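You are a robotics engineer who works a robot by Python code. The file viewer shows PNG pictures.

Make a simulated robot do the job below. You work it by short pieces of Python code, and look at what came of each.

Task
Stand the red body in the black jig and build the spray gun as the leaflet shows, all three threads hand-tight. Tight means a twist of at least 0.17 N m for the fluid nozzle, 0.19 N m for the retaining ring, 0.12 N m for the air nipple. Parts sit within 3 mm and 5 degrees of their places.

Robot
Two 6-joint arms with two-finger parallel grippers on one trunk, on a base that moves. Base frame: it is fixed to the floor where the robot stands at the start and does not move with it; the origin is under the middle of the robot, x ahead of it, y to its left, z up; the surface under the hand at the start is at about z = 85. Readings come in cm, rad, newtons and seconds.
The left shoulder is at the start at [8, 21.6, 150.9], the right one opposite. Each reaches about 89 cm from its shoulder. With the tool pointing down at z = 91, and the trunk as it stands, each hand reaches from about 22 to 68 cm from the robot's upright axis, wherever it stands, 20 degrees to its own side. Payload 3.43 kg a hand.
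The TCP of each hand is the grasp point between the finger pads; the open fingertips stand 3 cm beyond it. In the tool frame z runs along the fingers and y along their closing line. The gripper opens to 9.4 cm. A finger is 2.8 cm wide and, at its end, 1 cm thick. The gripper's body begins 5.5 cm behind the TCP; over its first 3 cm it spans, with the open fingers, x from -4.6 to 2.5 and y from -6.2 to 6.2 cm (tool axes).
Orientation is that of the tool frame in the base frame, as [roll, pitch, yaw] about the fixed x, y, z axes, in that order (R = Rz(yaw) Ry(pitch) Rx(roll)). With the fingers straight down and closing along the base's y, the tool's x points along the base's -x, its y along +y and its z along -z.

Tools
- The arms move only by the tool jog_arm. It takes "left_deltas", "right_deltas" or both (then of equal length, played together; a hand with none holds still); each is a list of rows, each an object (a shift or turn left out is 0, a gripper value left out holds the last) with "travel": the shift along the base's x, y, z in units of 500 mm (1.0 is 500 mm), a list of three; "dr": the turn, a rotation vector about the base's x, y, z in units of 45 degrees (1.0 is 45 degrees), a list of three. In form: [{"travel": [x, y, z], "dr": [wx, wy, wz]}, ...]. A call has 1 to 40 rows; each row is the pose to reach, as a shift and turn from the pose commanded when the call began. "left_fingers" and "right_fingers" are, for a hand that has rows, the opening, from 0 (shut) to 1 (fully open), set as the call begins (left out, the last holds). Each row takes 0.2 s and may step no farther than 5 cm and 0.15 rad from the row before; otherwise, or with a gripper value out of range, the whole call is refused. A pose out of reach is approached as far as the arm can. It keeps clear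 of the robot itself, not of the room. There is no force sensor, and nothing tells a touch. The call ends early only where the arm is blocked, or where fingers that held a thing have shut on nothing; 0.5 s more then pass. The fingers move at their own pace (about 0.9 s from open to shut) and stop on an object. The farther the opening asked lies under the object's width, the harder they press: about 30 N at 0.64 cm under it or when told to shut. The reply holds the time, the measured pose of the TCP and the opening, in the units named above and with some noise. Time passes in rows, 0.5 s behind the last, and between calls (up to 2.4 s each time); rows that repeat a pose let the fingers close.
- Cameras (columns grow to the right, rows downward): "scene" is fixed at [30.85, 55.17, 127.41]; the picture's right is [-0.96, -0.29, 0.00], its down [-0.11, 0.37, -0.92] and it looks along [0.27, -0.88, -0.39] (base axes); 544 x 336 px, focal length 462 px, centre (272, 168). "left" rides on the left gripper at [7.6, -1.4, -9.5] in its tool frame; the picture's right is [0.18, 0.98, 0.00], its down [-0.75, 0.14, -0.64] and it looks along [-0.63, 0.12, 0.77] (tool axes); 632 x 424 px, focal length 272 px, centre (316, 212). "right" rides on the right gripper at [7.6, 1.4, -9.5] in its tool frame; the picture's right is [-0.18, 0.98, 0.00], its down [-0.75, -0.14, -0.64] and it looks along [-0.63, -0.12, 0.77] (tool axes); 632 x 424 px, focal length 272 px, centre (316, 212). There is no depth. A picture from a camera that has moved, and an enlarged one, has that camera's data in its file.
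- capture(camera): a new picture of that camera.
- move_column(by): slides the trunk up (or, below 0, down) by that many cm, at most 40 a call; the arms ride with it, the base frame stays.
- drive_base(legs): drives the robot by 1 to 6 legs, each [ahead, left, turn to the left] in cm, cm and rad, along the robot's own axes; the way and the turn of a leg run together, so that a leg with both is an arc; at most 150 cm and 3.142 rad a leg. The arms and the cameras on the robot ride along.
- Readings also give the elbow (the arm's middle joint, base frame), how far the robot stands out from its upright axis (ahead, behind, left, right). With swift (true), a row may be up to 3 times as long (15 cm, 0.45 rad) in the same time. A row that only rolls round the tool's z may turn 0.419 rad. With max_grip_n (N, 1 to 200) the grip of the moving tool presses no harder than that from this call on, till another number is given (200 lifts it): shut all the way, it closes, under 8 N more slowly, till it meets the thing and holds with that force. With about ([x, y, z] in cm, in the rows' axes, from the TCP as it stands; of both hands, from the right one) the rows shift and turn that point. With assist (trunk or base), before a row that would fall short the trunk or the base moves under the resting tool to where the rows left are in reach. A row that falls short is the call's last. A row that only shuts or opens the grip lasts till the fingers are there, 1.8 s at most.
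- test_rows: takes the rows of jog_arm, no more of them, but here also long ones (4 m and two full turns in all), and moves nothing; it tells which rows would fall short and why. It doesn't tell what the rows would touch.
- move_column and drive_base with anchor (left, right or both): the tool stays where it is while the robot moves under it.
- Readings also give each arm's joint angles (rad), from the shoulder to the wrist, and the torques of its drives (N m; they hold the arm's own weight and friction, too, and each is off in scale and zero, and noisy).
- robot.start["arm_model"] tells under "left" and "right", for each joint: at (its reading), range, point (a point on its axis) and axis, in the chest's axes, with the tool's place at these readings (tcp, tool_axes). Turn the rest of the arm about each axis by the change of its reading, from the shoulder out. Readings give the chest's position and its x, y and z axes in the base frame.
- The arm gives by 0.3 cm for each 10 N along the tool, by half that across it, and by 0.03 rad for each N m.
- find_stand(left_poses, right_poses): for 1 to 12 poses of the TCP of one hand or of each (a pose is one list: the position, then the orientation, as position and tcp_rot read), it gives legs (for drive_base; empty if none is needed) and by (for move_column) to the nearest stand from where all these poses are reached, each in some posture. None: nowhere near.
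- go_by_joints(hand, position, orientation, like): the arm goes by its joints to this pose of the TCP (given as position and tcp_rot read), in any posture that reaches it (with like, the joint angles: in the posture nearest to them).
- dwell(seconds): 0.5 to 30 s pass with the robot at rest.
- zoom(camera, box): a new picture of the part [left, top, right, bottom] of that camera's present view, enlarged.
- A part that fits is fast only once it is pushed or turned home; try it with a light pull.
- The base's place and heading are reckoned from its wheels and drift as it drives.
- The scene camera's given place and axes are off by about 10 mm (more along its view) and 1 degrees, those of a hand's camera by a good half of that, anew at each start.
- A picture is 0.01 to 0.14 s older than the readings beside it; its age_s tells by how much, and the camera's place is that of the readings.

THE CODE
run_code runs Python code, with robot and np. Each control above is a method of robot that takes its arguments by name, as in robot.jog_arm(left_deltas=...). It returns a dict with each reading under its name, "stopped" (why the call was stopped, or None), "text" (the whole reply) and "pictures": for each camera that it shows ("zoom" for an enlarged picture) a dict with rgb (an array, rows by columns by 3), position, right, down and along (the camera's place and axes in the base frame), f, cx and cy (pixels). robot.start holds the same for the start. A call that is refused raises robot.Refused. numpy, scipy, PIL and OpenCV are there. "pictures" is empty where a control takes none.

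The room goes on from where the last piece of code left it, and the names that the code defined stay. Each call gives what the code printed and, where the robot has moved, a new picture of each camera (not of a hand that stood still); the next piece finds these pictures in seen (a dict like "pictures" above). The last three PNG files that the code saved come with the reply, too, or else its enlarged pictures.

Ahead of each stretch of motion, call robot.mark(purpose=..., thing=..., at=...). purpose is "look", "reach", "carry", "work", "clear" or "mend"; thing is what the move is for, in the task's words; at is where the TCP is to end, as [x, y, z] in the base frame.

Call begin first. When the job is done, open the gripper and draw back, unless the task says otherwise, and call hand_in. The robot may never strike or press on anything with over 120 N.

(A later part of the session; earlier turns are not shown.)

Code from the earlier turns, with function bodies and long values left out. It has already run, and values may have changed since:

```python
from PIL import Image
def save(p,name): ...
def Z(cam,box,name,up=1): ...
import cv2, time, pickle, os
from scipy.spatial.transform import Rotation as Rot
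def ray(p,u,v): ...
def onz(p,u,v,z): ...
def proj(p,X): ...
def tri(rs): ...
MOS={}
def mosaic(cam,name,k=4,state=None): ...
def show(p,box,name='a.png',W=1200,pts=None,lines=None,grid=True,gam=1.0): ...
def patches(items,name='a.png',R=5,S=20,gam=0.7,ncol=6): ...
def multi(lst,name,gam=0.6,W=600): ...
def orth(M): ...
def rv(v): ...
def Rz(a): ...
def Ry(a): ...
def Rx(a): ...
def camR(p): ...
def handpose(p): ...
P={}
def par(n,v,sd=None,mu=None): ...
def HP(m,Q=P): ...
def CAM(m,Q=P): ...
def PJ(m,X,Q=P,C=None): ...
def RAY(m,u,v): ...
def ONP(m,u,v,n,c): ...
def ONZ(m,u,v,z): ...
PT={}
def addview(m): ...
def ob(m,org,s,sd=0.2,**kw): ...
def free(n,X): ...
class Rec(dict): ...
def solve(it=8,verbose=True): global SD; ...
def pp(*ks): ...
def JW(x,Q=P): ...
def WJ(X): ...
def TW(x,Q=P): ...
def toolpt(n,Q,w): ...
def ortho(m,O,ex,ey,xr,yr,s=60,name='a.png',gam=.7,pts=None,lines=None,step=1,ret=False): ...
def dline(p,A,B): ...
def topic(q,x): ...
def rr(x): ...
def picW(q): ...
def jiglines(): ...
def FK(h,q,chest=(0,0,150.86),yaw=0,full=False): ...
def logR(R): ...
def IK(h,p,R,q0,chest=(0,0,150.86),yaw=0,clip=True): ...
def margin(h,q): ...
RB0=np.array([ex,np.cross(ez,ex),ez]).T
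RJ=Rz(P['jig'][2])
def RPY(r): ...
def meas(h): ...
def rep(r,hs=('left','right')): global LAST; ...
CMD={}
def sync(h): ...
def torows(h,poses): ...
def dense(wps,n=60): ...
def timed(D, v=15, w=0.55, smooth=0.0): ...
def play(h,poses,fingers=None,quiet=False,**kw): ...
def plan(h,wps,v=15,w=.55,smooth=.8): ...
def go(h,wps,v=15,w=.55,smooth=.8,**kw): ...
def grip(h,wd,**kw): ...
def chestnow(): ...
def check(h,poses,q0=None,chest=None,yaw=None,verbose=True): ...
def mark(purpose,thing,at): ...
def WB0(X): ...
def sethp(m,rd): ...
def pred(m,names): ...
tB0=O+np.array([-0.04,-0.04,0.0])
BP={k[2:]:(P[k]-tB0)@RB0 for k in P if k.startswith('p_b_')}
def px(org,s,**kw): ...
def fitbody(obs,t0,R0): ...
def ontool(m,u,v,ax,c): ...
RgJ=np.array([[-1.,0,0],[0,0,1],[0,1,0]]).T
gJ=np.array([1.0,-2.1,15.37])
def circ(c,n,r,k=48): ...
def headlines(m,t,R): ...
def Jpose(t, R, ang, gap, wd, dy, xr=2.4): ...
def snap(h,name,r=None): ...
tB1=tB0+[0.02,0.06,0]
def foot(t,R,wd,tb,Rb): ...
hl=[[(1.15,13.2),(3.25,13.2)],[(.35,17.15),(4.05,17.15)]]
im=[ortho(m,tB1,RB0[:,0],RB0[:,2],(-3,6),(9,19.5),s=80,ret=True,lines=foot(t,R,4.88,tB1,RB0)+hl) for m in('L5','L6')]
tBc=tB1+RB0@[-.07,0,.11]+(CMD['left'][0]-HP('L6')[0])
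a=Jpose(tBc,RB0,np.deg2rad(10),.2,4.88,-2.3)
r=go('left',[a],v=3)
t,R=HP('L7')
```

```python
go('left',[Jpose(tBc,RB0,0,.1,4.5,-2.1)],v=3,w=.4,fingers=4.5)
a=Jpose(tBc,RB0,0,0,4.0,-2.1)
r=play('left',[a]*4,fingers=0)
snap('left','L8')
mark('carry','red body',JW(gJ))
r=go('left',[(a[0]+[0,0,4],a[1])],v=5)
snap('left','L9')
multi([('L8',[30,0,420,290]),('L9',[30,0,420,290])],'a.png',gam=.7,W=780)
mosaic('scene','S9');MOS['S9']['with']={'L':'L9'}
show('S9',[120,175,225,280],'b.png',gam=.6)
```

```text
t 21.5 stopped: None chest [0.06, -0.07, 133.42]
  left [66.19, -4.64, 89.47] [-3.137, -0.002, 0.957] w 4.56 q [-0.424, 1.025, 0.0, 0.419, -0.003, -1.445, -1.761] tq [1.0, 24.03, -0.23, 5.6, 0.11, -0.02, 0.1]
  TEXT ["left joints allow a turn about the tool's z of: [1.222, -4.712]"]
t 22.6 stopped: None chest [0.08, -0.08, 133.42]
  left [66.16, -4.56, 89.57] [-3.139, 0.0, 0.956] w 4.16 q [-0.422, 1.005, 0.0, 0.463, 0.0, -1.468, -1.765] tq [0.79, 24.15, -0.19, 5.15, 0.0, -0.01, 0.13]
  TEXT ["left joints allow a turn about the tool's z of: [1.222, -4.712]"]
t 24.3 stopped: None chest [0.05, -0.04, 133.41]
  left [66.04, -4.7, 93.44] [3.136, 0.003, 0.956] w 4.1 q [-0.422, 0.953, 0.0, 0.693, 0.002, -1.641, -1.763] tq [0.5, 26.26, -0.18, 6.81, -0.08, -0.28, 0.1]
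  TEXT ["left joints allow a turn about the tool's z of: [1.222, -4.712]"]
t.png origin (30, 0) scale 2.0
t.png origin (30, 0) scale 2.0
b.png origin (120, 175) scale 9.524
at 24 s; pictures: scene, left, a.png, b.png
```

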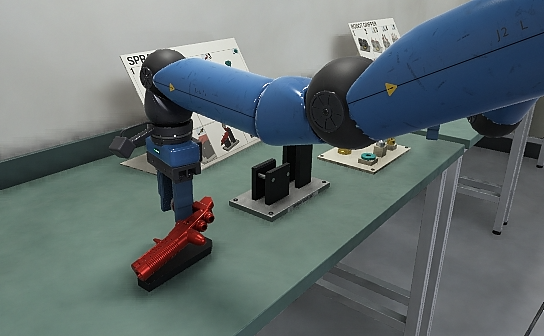

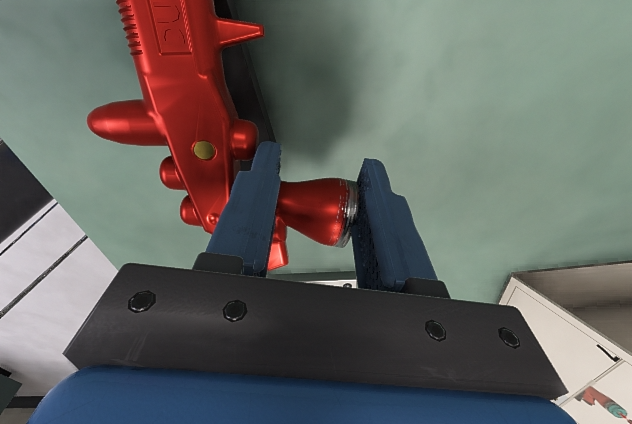

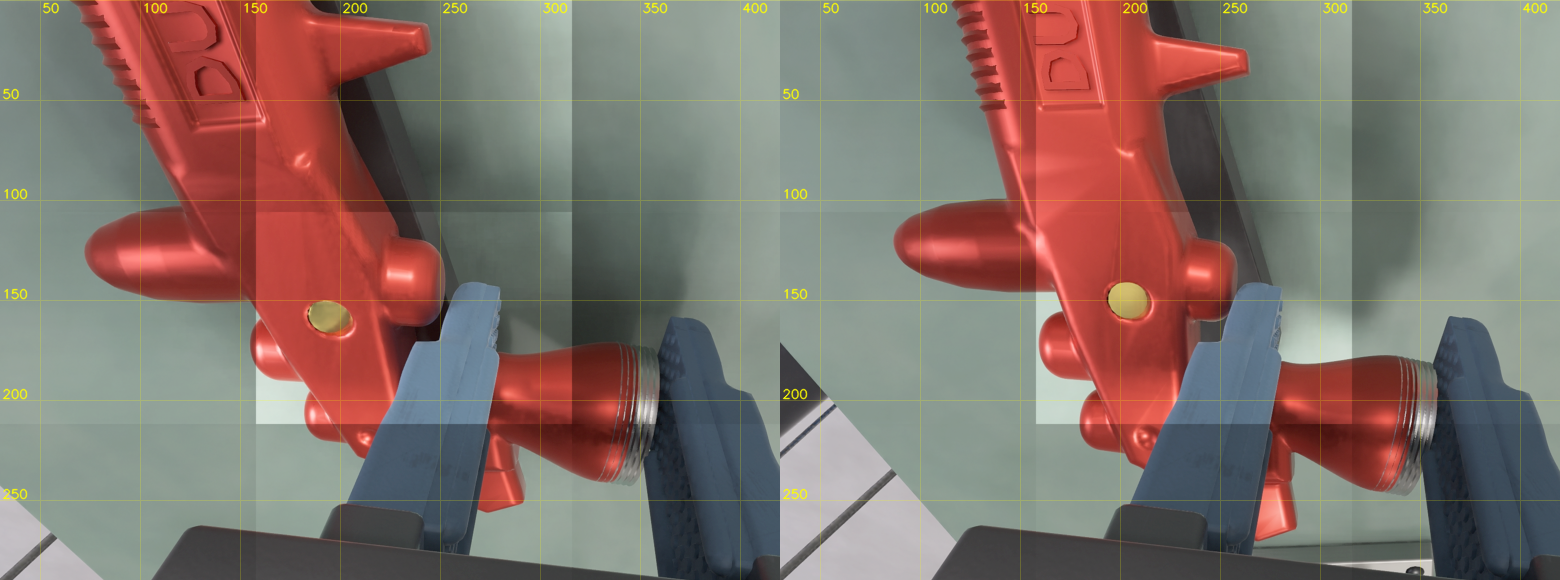

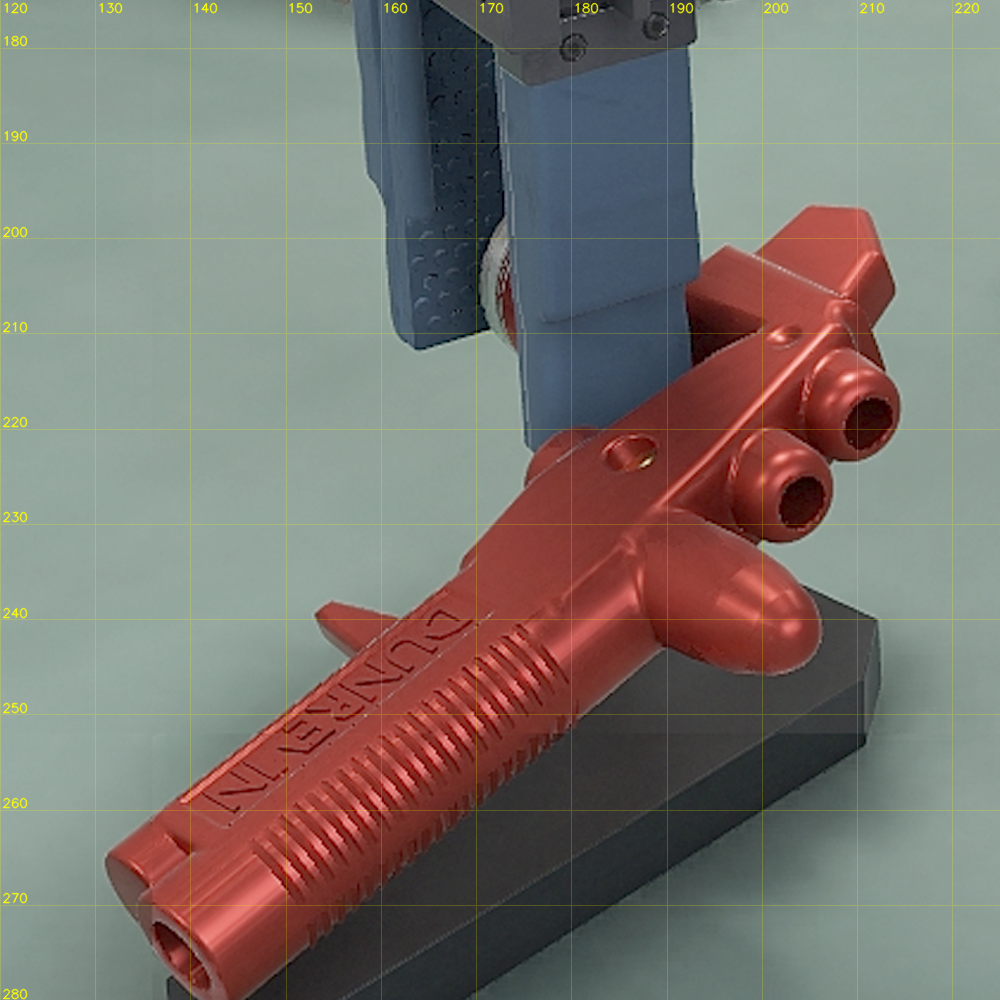

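```python
snap('left','L10');mosaic('scene','S10');MOS['S10']['with']={'L':'L10'}
multi([('S9',[125,245,175,295]),('S10',[125,245,175,295])],'a.png',gam=.6,W=600)
show('L10',[80,0,380,280],'b.png',gam=.7)
print(MOS['L10']['position'],MOS['L9']['position'])
t9,R9=fitbody([('S9',px((120,175),9.524,b_hole=(631,454),b_dimple=(783,336),b_boss1=(868,424),b_boss2=(802,503),b_D1=(473,622),b_D2=(443,609),b_N1=(204,793),b_N2=(238,815),b_inlet=(180,954),b_tip=(323,621))),
 ('L9',px((30-390,0),2,b_hole=(1129,302),b_dimple=(1143,440),b_D1=(1044,91),b_D2=(1089,90),b_tip=(1247,62)))],tB0,RB0)
t,R=HP('L9');print(np.rad2deg(logR(RB0.T@R9)),'tcp in body',(t-t9)@R9,np.rad2deg(logR(R9.T@R@RgJ.T)));print([t9+R9@v for v in([-9,1.13,6.5],[-10,1.08,5.6])])
```

```text
t.png origin (125, 245) scale 12.0
t.png origin (125, 245) scale 12.0
b.png origin (80, 0) scale 3.571
[ 69.41   2.47 103.1 ] [ 69.41   2.47 103.1 ]
rms 0.44 sd [0.009 0.006 0.01  0.004 0.007 0.002]
[ -0.181   3.831 -17.063] tcp in body [ 1.207 -2.537 15.14 ] [ 0.501 -3.83  16.897]
[array([64.932,  7.506, 86.968]), array([64.845,  8.826, 86.717])]
at 24 s; pictures: a.png, b.png
```

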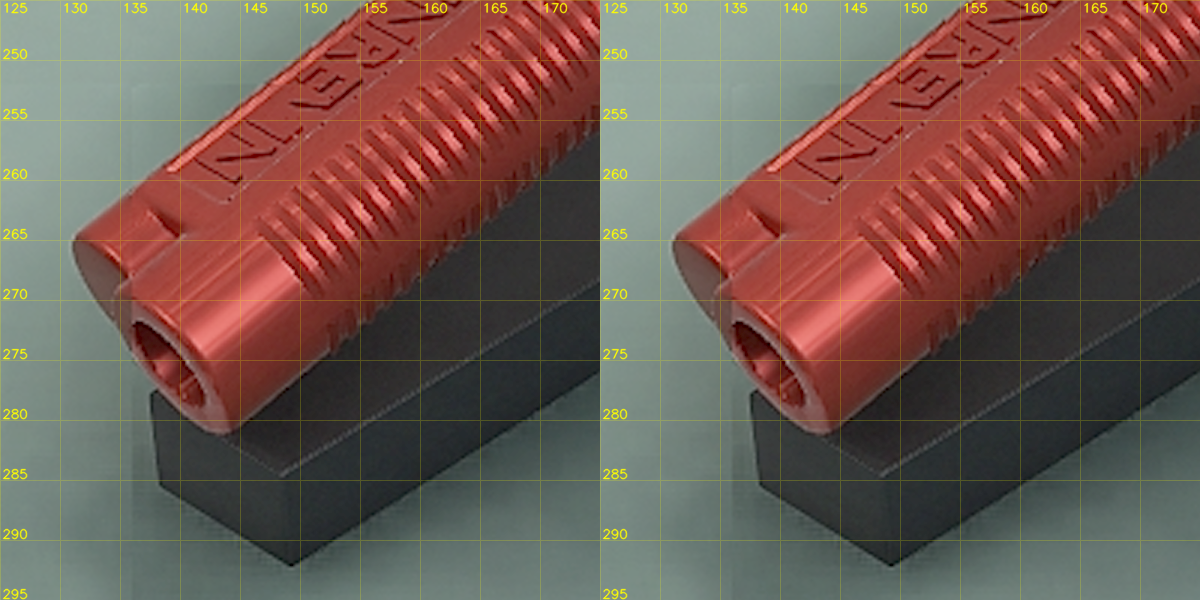

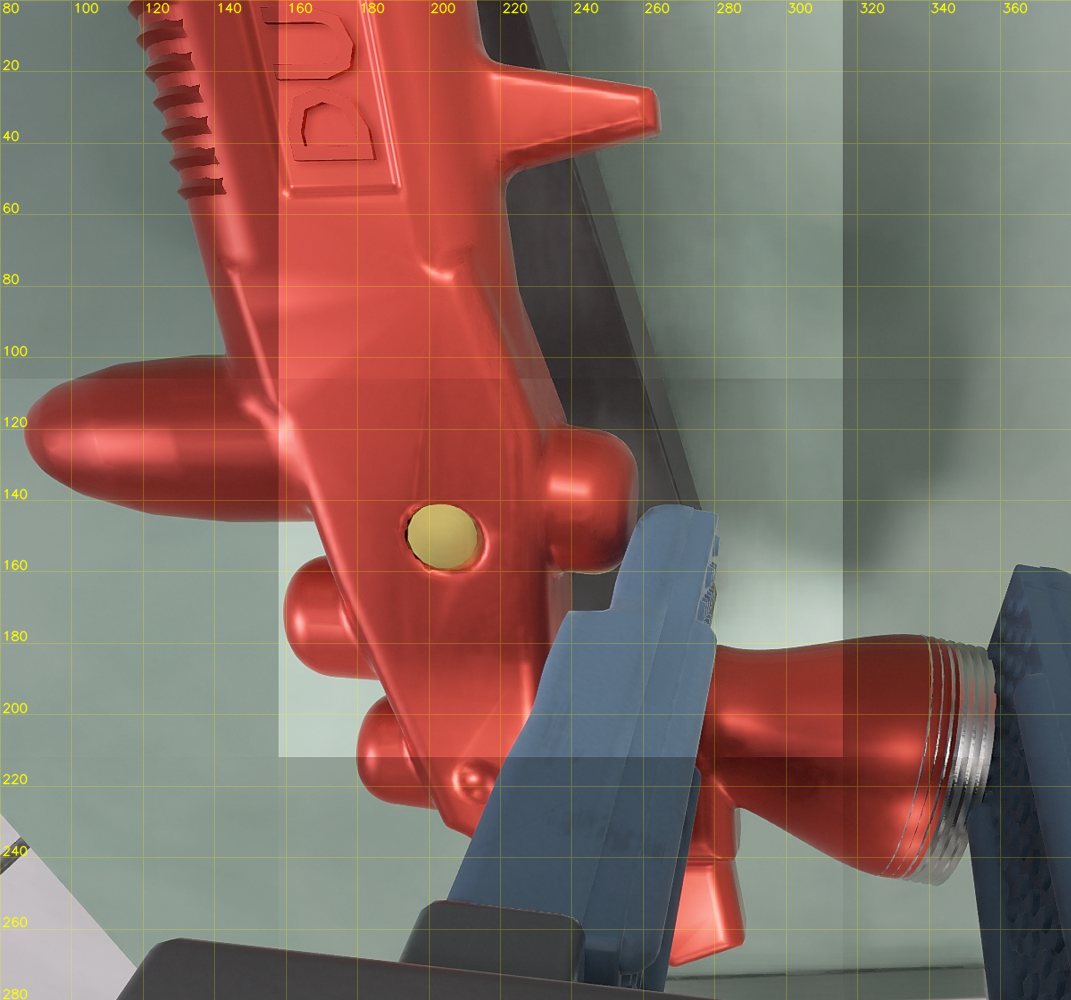

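```python
def headlines(m,t,R): return [PJ(m,t+circ([2.2,0,z],[0,0,1],r)@R.T) for z,r in((17.2,1.8),(16.72,1.87),(13.2,1.05))]
t7,R7=HP('L8')
ims=[]
for m,(tb,Rb) in (('L7',(tB1,RB0)),('L8',(tB1,RB0)),('L9',(t9,R9))):
    show(m,[180,115,380,275],'t.png',W=750,gam=.7,lines=headlines(m,tb,Rb),pts=[PJ(m,tb+Rb@v) for v in BP.values()],grid=False);ims.append(np.array(Image.open('t.png')))
os.remove('t.png')
Image.fromarray(np.vstack([np.hstack(ims[:2]),np.hstack([ims[2],ims[2]*0])])).save('a.png')
show('S9',[120,175,225,280],'b.png',gam=.6,lines=headlines('S9',t9,R9),pts=[PJ('S9',t9+R9@v) for v in BP.values()],grid=False)
```

```text
t.png origin (180, 115) scale 3.75
t.png origin (180, 115) scale 3.75
t.png origin (180, 115) scale 3.75
b.png origin (120, 175) scale 9.524
at 24 s; pictures: a.png, b.png
```

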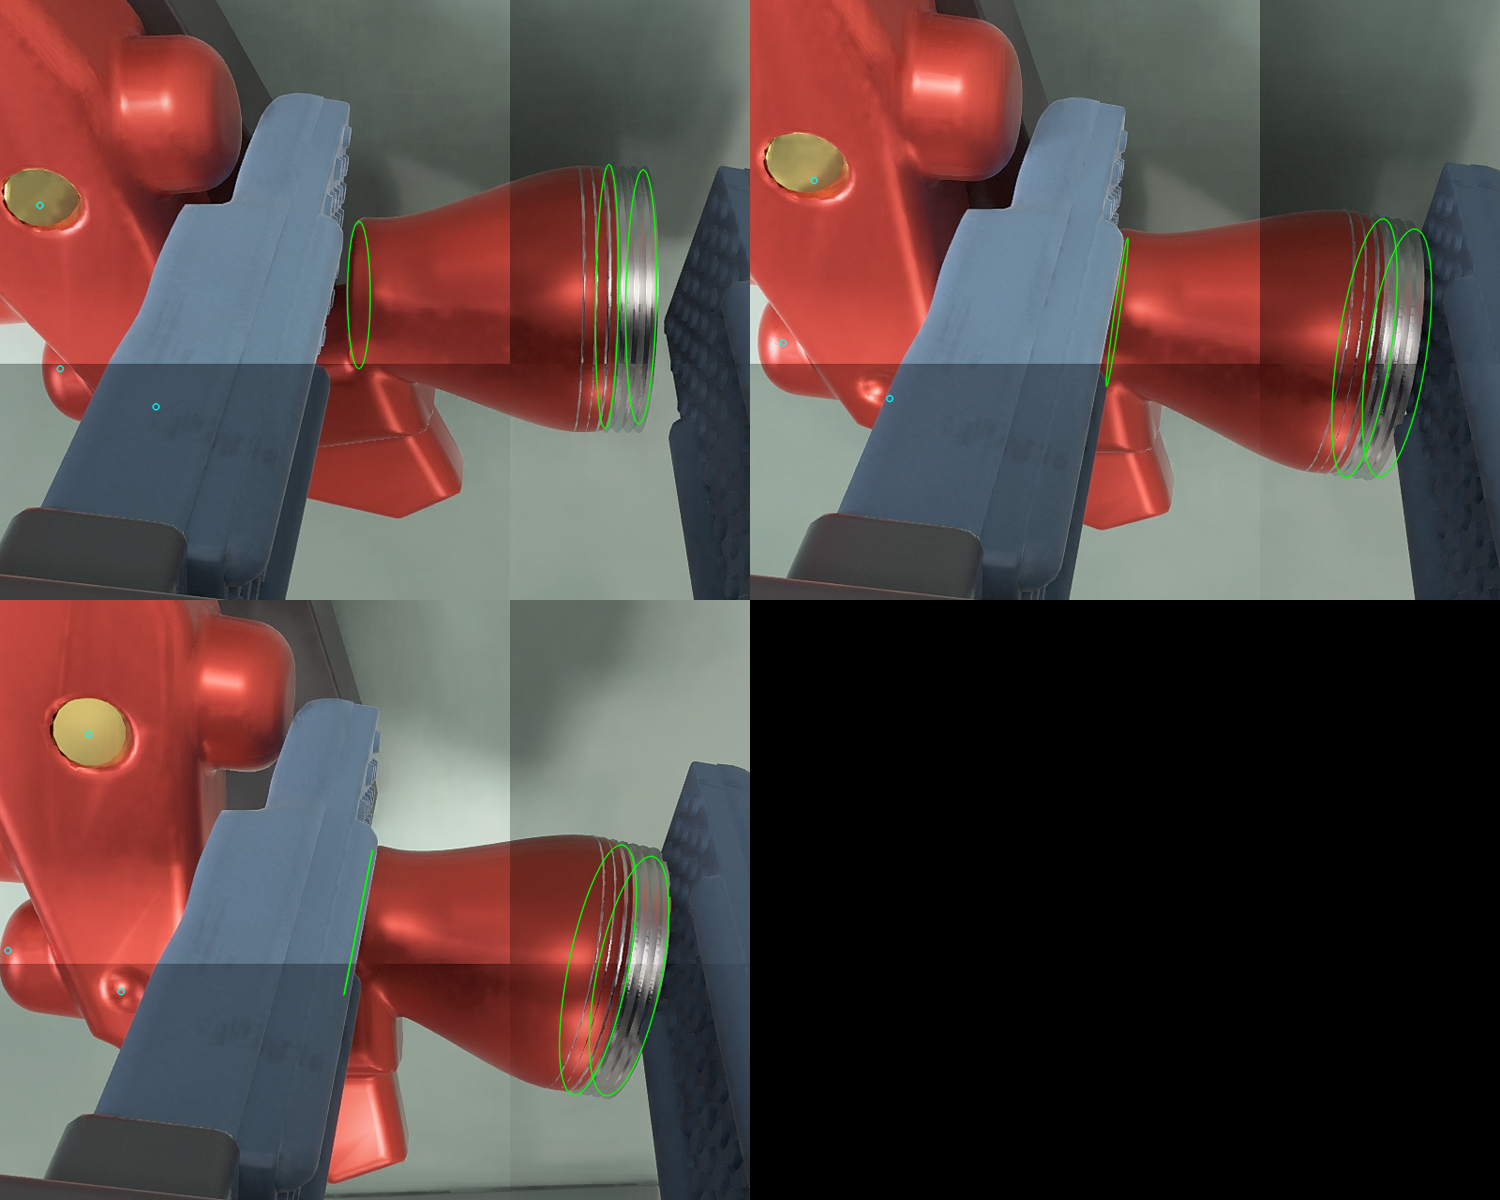

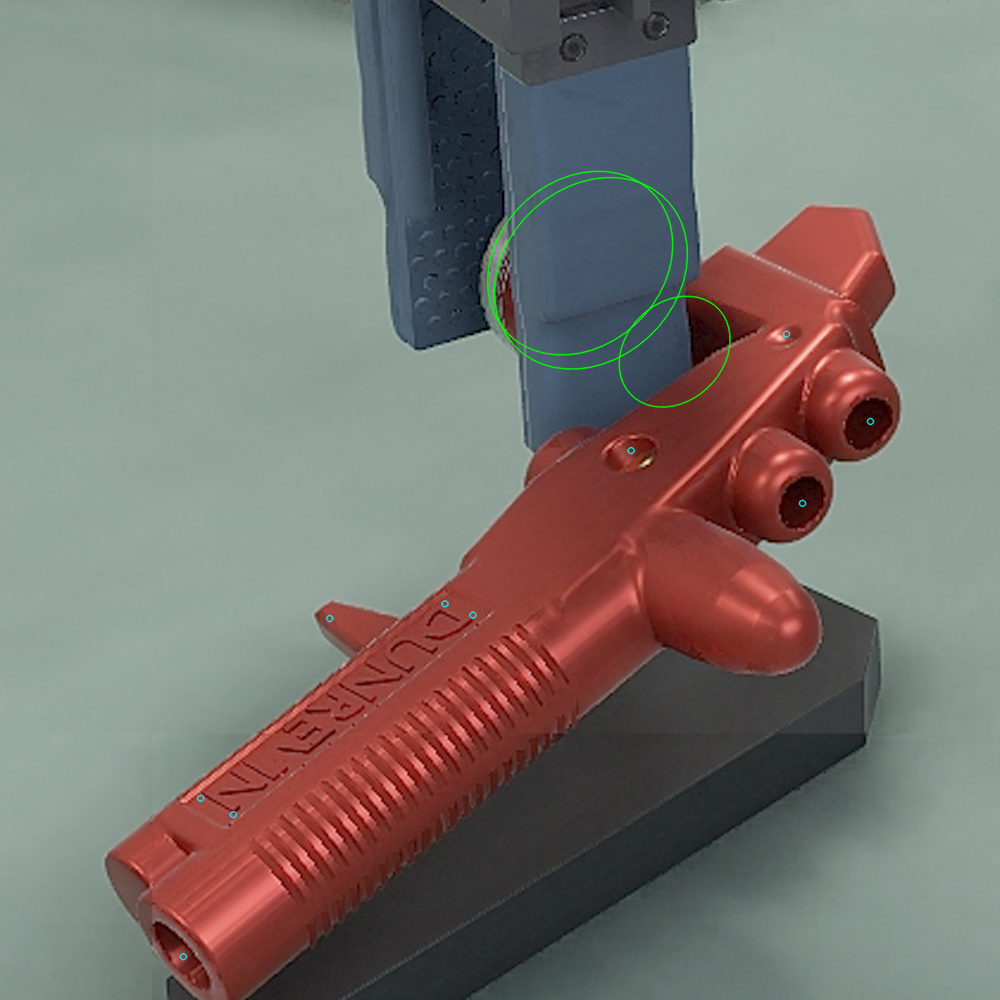

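```python
t,R=HP('L9');gH=(t-t9)@R9;RH_=R9.T@R
bpts=np.array([[-10,0,4.6],[-10,1.1,5.6],[-10.3,0,8.1],[0.1,0,4.3],[-3,1.1,7],[3.7,0,8.4],[6.5,0,13.5],[2.2,1.9,17],[4.4,1.13,10.3]])
def lowest(p,R): X=p+(bpts-gH)@RH_@R.T; return X[:,2].min()
Rend=RJ@RH_;pend=JW(gH+[-.2,0,6.5]);p0,R0_=CMD['left'];w_=logR(Rend@R0_.T);print(np.rad2deg(np.linalg.norm(w_)),pend)
wp1=(np.array([64.5,-7,98.5]),rv(.45*w_)@R0_)
ps=plan('left',[wp1],v=6,w=.3);print([round(lowest(*p),1) for p in ps])
ps2=timed(dense([wp1,(np.array([59.5,-14,106.5]),rv(.9*w_)@R0_),(pend,Rend)]),10,.4,.8);print([round(lowest(*p),1) for p in ps2])
Qs,E=check('left',ps+ps2+[(pend-[0,0,6.5],Rend)]);print(Qs[::4]);print([FK('left',q,chestnow()[0],full=True)[2][3].round(0).tolist() for q in Qs[::4]])
r=play('left',ps)
snap('left','L11')
multi([('L9',[30,0,420,290]),('L11',[30,0,420,290])],'a.png',gam=.7,W=780)
```

```text
95.12983881703278 [ 51.666 -28.346 107.854]
[np.float64(86.8), np.float64(86.9), np.float64(86.9), np.float64(87.0), np.float64(87.1), np.float64(87.2), np.float64(87.3), np.float64(87.4), np.float64(87.5), np.float64(87.7), np.float64(87.9), np.float64(88.1), np.float64(88.3), np.float64(88.4), np.float64(88.5)]
[np.float64(88.6), np.float64(89.0), np.float64(89.6), np.float64(90.2), np.float64(90.9), np.float64(91.6), np.float64(92.3), np.float64(93.0), np.float64(93.7), np.float64(94.4), np.float64(95.0), np.float64(95.4), np.float64(95.7), np.float64(95.9), np.float64(96.1), np.float64(96.3), np.float64(96.5), np.float64(96.7), np.float64(96.9), np.float64(97.0), np.float64(97.0)]
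rows 37 max err 0.0 min margin 0.35 max step 0.23 end [-1.124  0.542  0.     1.054 -1.555 -1.053  0.038]
[[-0.423  0.942  0.     0.716 -0.001 -1.646 -1.759]
 [-0.443  0.761  0.     1.093 -0.021 -1.641 -1.682]
 [-0.473  0.62   0.     1.354 -0.07  -1.537 -1.59 ]
 [-0.513  0.505  0.     1.525 -0.151 -1.378 -1.485]
 [-0.543  0.461  0.     1.584 -0.206 -1.303 -1.422]
 [-0.659  0.368  0.     1.688 -0.447 -1.094 -1.177]
 [-0.784  0.328  0.     1.678 -0.824 -0.922 -0.815]
 [-0.931  0.378  0.     1.559 -1.141 -0.939 -0.512]
 [-1.072  0.485  0.     1.363 -1.359 -1.026 -0.288]
 [-1.124  0.542  0.     1.054 -1.555 -1.053  0.038]]
[[37.0, 9.0, 115.0], [33.0, 10.0, 110.0], [29.0, 11.0, 106.0], [26.0, 11.0, 104.0], [25.0, 12.0, 103.0], [21.0, 11.0, 101.0], [19.0, 11.0, 100.0], [18.0, 8.0, 101.0], [18.0, 4.0, 103.0], [17.0, 2.0, 104.0]]
t 27.8 stopped: None chest [0.05, -0.04, 133.41]
  left [64.51, -7.0, 98.42] [2.432, -0.083, 1.209] w 4.09 q [-0.52, 0.482, 0.0, 1.555, -0.169, -1.34, -1.466] tq [0.64, 21.53, -0.21, 8.19, -0.46, 1.31, 0.03]
  TEXT ["left joints allow a turn about the tool's z of: [1.396, -4.363]"]
t.png origin (30, 0) scale 2.0
t.png origin (30, 0) scale 2.0
at 28 s; pictures: scene, left, a.png
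```

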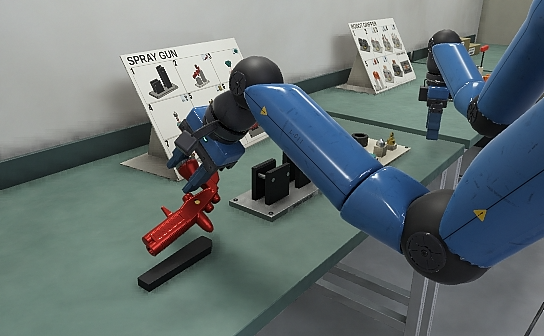

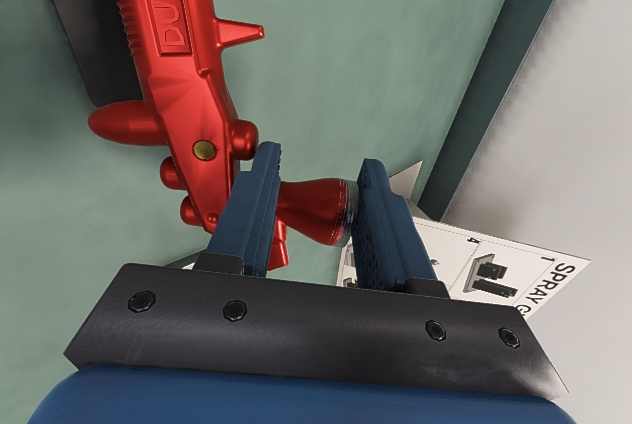

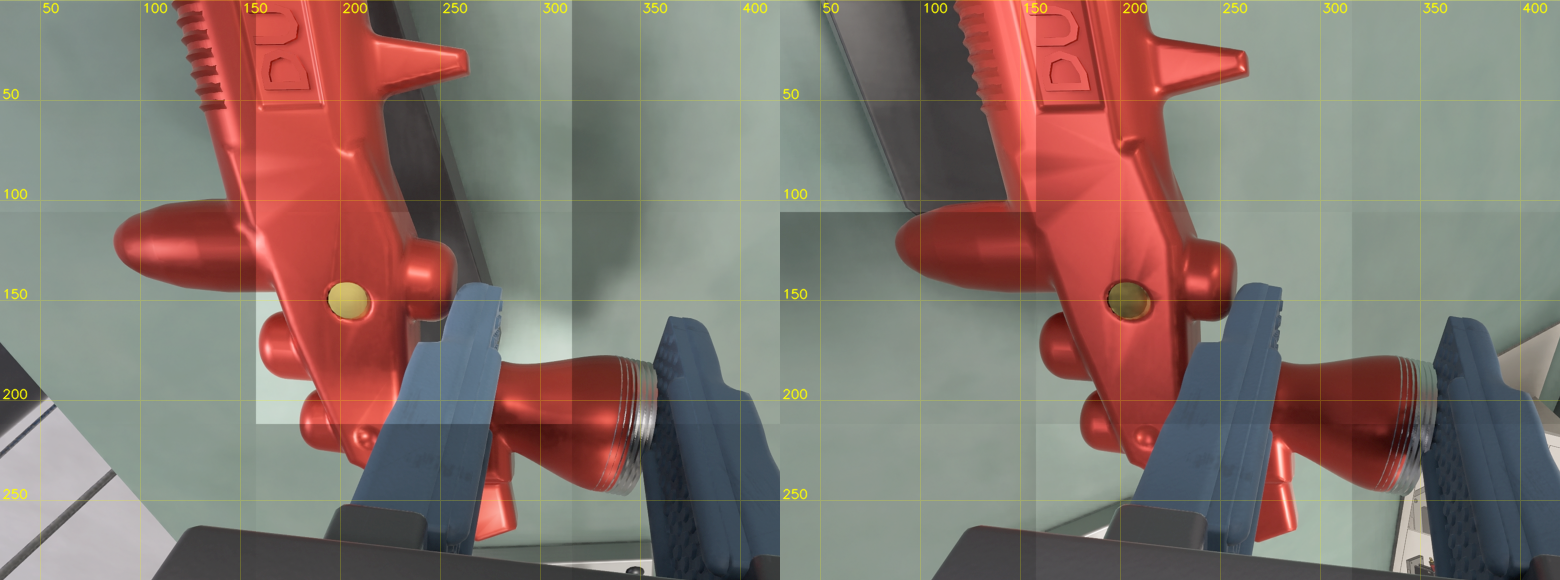

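```python
r=play('left',ps2)
snap('left','L12');mosaic('scene','S12');MOS['S12']['with']={'L':'L12'}
def bodypose(m): t,R=HP(m);Rb=R@RH_.T;return t-Rb@gH,Rb
def jigedges(m):
    L=[]
    for w in 'lt':
        for b in 'nf':
            for e in(0,1): L.append(PJ(m,[PT[f'{w}{b}{e}{k}'](P,m) for k in('bo','to','ti','ch','bi')]))
            for k in('to','ti'): L.append(PJ(m,[PT[f'{w}{b}{e}{k}'](P,m) for e in(0,1)]))
    return L
tb,Rb=bodypose('L12');print(WJ(tb),np.rad2deg(logR(RJ.T@Rb)))
show('S12',[230,50,340,190],'a.png',gam=.6,pts=[PJ('S12',tb+Rb@v) for v in BP.values()])
show('L12',[0,0,420,300],'b.png',gam=.6,W=1470,pts=[PJ('L12',tb+Rb@v) for v in BP.values()],lines=jigedges('L12'))
```

```text
t 32.0 stopped: None chest [0.04, -0.06, 133.41]
  left [55.23, -21.63, 107.22] [1.645, 0.047, 1.479] w 4.09 q [-0.995, 0.417, 0.0, 1.492, -1.232, -0.976, -0.419] tq [0.63, 19.92, -0.21, 8.28, -1.62, 0.86, -0.03]
  TEXT ["left hand out of reach, approached as far as the arm can: row 16 (row 16: the arm would meet the robot's body; short by 0.5 cm and 0.0 rad)", "left joints allow a turn about the tool's z of: [2.443, -3.316]"]
[-7.729 -0.12   5.817] [-4.291 -0.052 -1.477]
a.png origin (230, 50) scale 7.143
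b.png origin (0, 0) scale 3.333
at 32 s; pictures: scene, left, a.png, b.png
```

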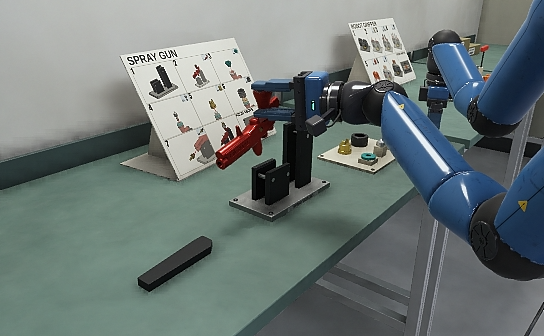

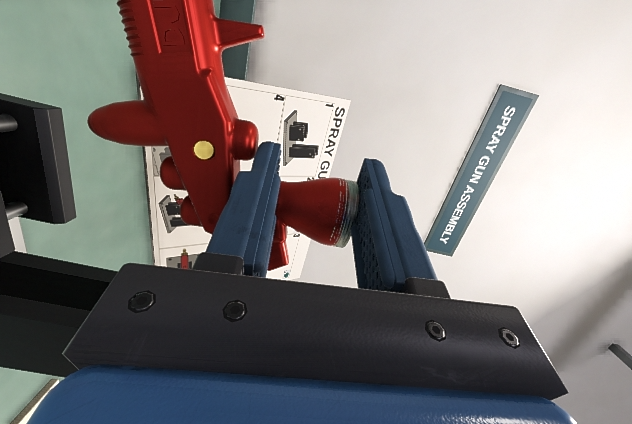

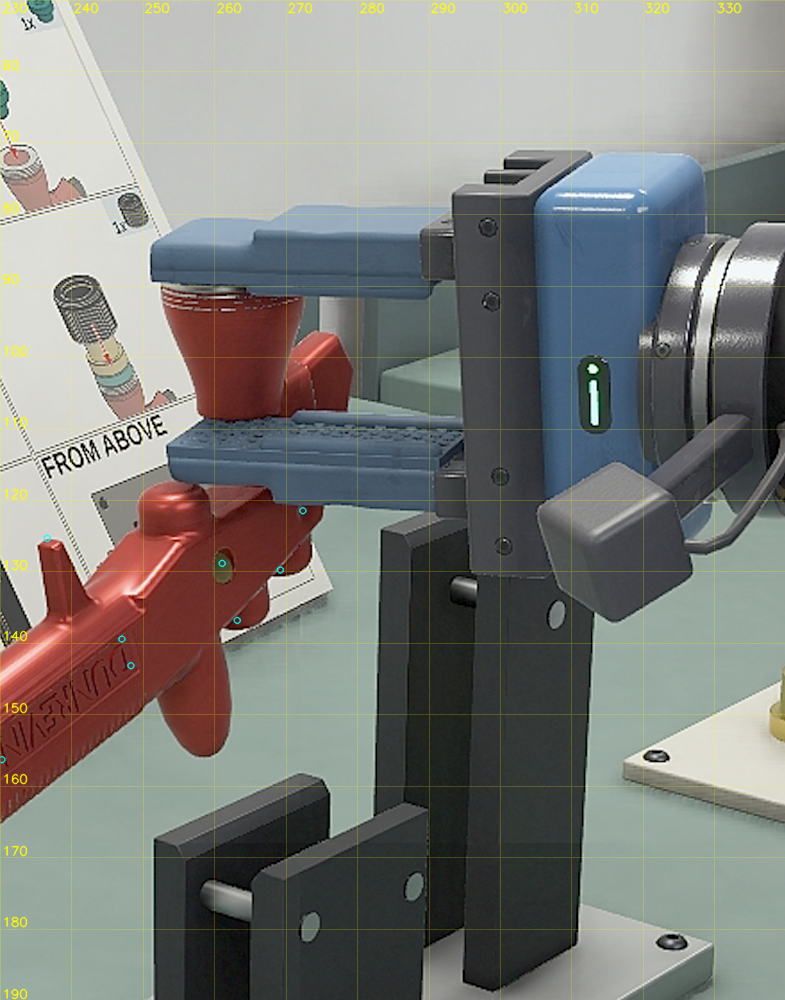

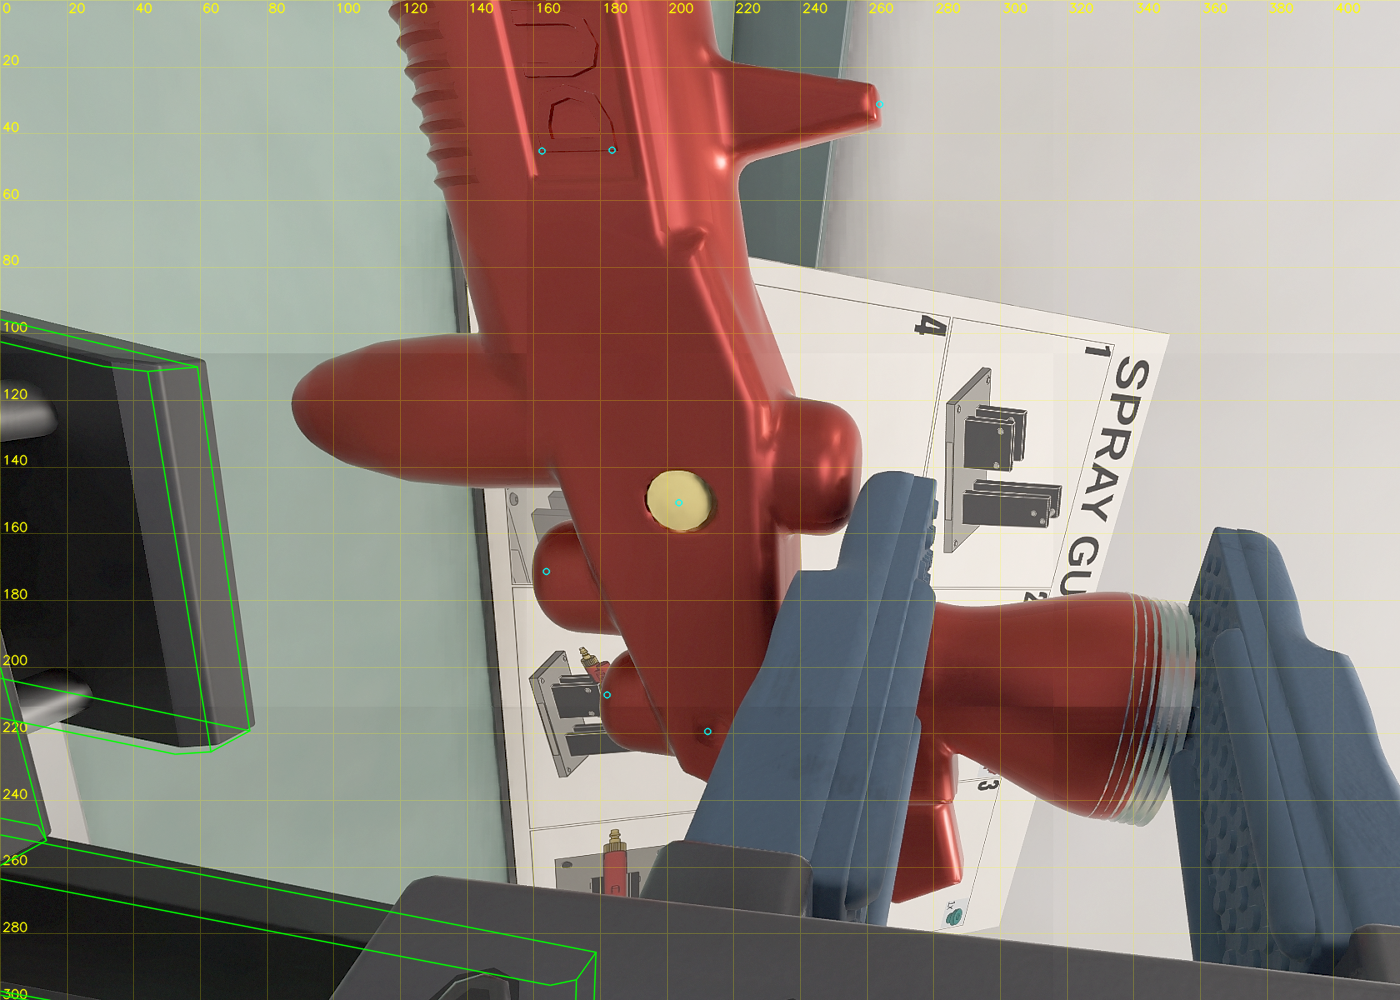

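```python
def play(h,poses,fingers=None,quiet=False,**kw):
    for i in range(0,len(poses),40):
        ch=poses[i:i+40];a={h+'_deltas':torows(h,ch)}
        tr=robot.test_rows(**a)['text']
        if 'every row is in reach' not in tr: raise RuntimeError(tr)
        if fingers is not None and i==0: a[h+'_fingers']=float(np.clip(fingers/9.4,0,1))
        r=robot.jog_arm(**a,**kw);CMD[h]=(np.array(ch[-1][0]),ch[-1][1]);rep(r,(h,))
        if r['stopped'] or 'out of reach' in r['text']: sync(h);raise RuntimeError('short: '+str(r['stopped']))
    return r
print(ps2[15][0],HP('L12')[0])
CMD['left']=HP('L12')
print(robot.test_rows(left_deltas=torows('left',[(pend,Rend)]))['text'])
print(robot.test_rows(left_deltas=torows('left',[(pend,Rend),(pend-[0,0,6.5],Rend)]))['text'])
def pose6(p,R): return [float(x) for x in np.r_[p,Rot.from_matrix(R).as_euler('xyz')]]
print(robot.find_stand(left_poses=[pose6(pend,Rend),pose6(pend-[0,0,6.5],Rend),pose6(pend-[0,0,6.5]-5*Rend[:,2],Rend)])['text'])
print(LAST['left_elbow'],LAST['stands out'],LAST['robot x, y, heading'])
for n,uv,z in(('cap',(344.6,152),85.7),('ring',(359.4,144.7),85.7),('noz',(381.4,137.4),90.8),('vise',(465.7,104),85.06),('corner',(467,141),85.06),('leg',(497,233),0),('leaf1',(178,181),85.06),('leaf2',(276,132),85.06)): X=ONZ('S0',*uv,z);print(n,X,WJ(X))
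show('S0',[272,0,544,336],'a.png',gam=.7)
```

```text
[ 55.03  -22.186 107.272] [ 55.296 -21.601 107.321]
left hand would fall short: row 1 (row 1: the arm would meet the robot's body; short by 7.7 cm and 0.07 rad; no clear posture reaches the last pose from here; it does with the base -7.1 cm ahead and -7.1 to the left; it does with the tool turned by [0.0, -0.035, -0.524] rad about the base axes; with assist the robot looks for a place from which the rows are in reach)
left hand would fall short: row 1, 2 (row 1: the arm would meet the robot's body; short by 7.7 cm and 0.07 rad; no clear posture reaches the last pose from here; it does with the base -7.1 cm ahead and -7.1 to the left; it does with the tool turned by [0.0, -0.035, -0.524] rad about the base axes; with assist the robot looks for a place from which the rows are in reach)
legs: [[0.0, -7.5, 0.0], [0.0, 0.0, -0.262]]
by: 0.0
[17.81, 6.58, 101.64] [58.6, 33.2, 31.2, 76.6] [-0.1, -0.12, 0.007]
cap [ 45.611 -57.629  85.7  ] [30.525  2.242 -0.514]
ring [ 42.632 -64.768  85.7  ] [38.257  2.003 -0.514]
noz [ 36.645 -57.387  90.8  ] [33.494 -6.221  4.586]
vise [  10.549 -126.544   85.06 ] [107.41   -5.957  -1.154]
corner [ 13.705 -80.201  85.06 ] [ 62.986 -19.524  -1.154]
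leg [ -24.288 -191.395    0.   ] [180.419 -15.394 -86.214]
leaf1 [ 78.609 -28.106  85.06 ] [-8.82  22.552 -1.154]
leaf2 [ 68.002 -69.927  85.06 ] [34.036 27.546 -1.154]
a.png origin (272, 0) scale 2.976
at 32 s; pictures: scene, a.png
```

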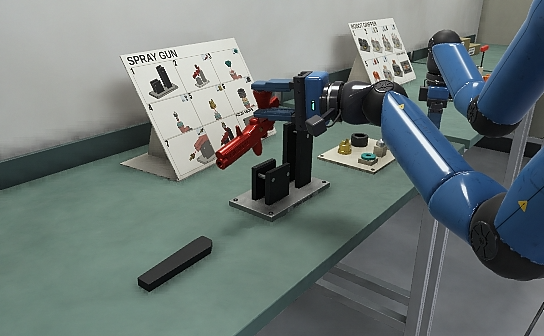

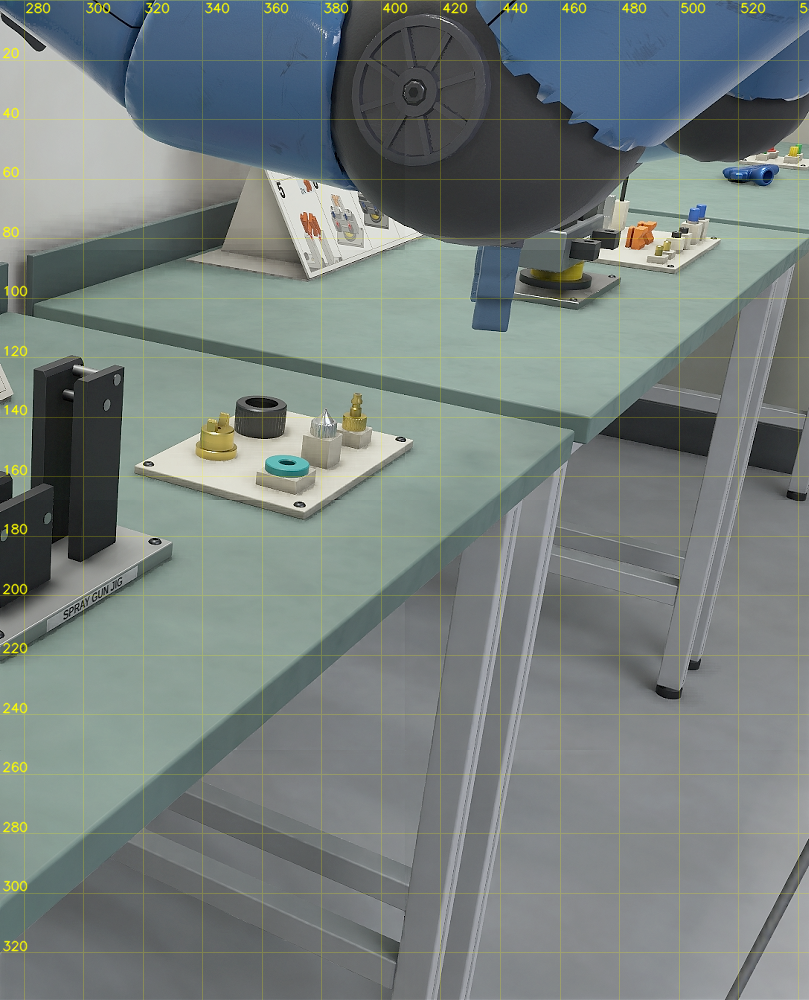

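```python
Rdown=np.diag([-1.,1,-1]);b=np.array([-2.2,-18]);yw=-.366
for n,p in dict(teal=(39,-51.9,89.8),noz=(36.6,-57.6,91),cap=(45.6,-57.6,89.4),ring=(42.6,-64.8,89.2),h0=(53.6,-30.4,105),h1=(53.6,-30.4,113),mid=(47,-41,106)).items():
    q,e=IK('right',np.array(p),Rdown,[0,.6,0,1.2,0,-1.8,0],(*b,150.86),yw);print(n,q,round(e,2))
for p in(pend,pend-[0,0,6.5],pend-[0,0,6.5]-6*Rend[:,2]):
    q,e=IK('left',p,Rend,LAST['left_joint angles'],(*b,133.4),yw);print(q,round(e,2),FK('left',q,(0,0,133.4),0,True)[2][3])
mark('carry','red body',HP('L12')[0])
r=robot.drive_base(legs=[[1.1,-18.2,-.366]],anchor='left');rep(r);print(r['robot x, y, heading'])
snap('left','L13');mosaic('scene','S13');MOS['S13']['with']={'L':'L13'}
tb,Rb=bodypose('L13');print(WJ(tb),np.rad2deg(logR(RJ.T@Rb)))
show('S13',[205,65,335,190],'a.png',gam=.6)
show('L13',[0,60,200,320],'b.png',gam=.5)
show('L12',[0,60,200,320],'c.png',gam=.5)
```

```text
teal [-0.108  0.219  0.     1.278  0.    -1.498 -0.258] 0.0
noz [ 0.036  0.2    0.     1.342  0.    -1.542 -0.402] 0.0
cap [-0.033  0.509  0.     0.821  0.    -1.33  -0.333] 0.0
ring [ 0.12   0.518  0.     0.799  0.    -1.318 -0.486] 0.0
h0 [-0.552  0.659  0.     1.06   0.    -1.719  0.186] 0.0
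h1 [-0.552  0.697  0.     1.243  0.    -1.94   0.186] 0.0
mid [-0.365  0.425  0.     1.486  0.    -1.911 -0.   ] 0.0
[-0.596 -0.051  0.     2.084 -1.224 -0.974 -0.503] 0.0 [ 9.495 20.553 97.035]
[-0.596 -0.095  0.     1.919 -1.369 -0.917 -0.255] 0.0 [ 8.177 21.448 96.989]
[-0.761 -0.189  0.     2.009 -1.43  -1.073 -0.218] 0.0 [ 5.686 23.764 97.125]
t 36.3 stopped: None chest [-1.98, -17.48, 133.42]
  left [55.32, -21.42, 107.27] [1.642, 0.044, 1.478] w 4.09 q [-0.351, -0.12, 0.0, 2.185, -0.918, -0.822, -0.749] tq [0.72, 9.59, -0.18, 8.26, -1.15, 1.58, -0.03]
  right [-4.81, -91.83, 92.24] [-3.141, -0.002, 2.772] w 9.41 q [1.25, 0.504, 0.0, 1.477, 0.0, -1.983, -1.25] tq [0.08, 18.51, -1.02, 2.03, -0.11, 0.08, -0.09]
[-2.17, -17.77, -0.367]
[-7.977 -0.128  5.738] [-4.175  0.147 -1.576]
a.png origin (205, 65) scale 8.0
b.png origin (0, 60) scale 3.846
c.png origin (0, 60) scale 3.846
at 36 s; pictures: scene, right, left, a.png, b.png, c.png
```

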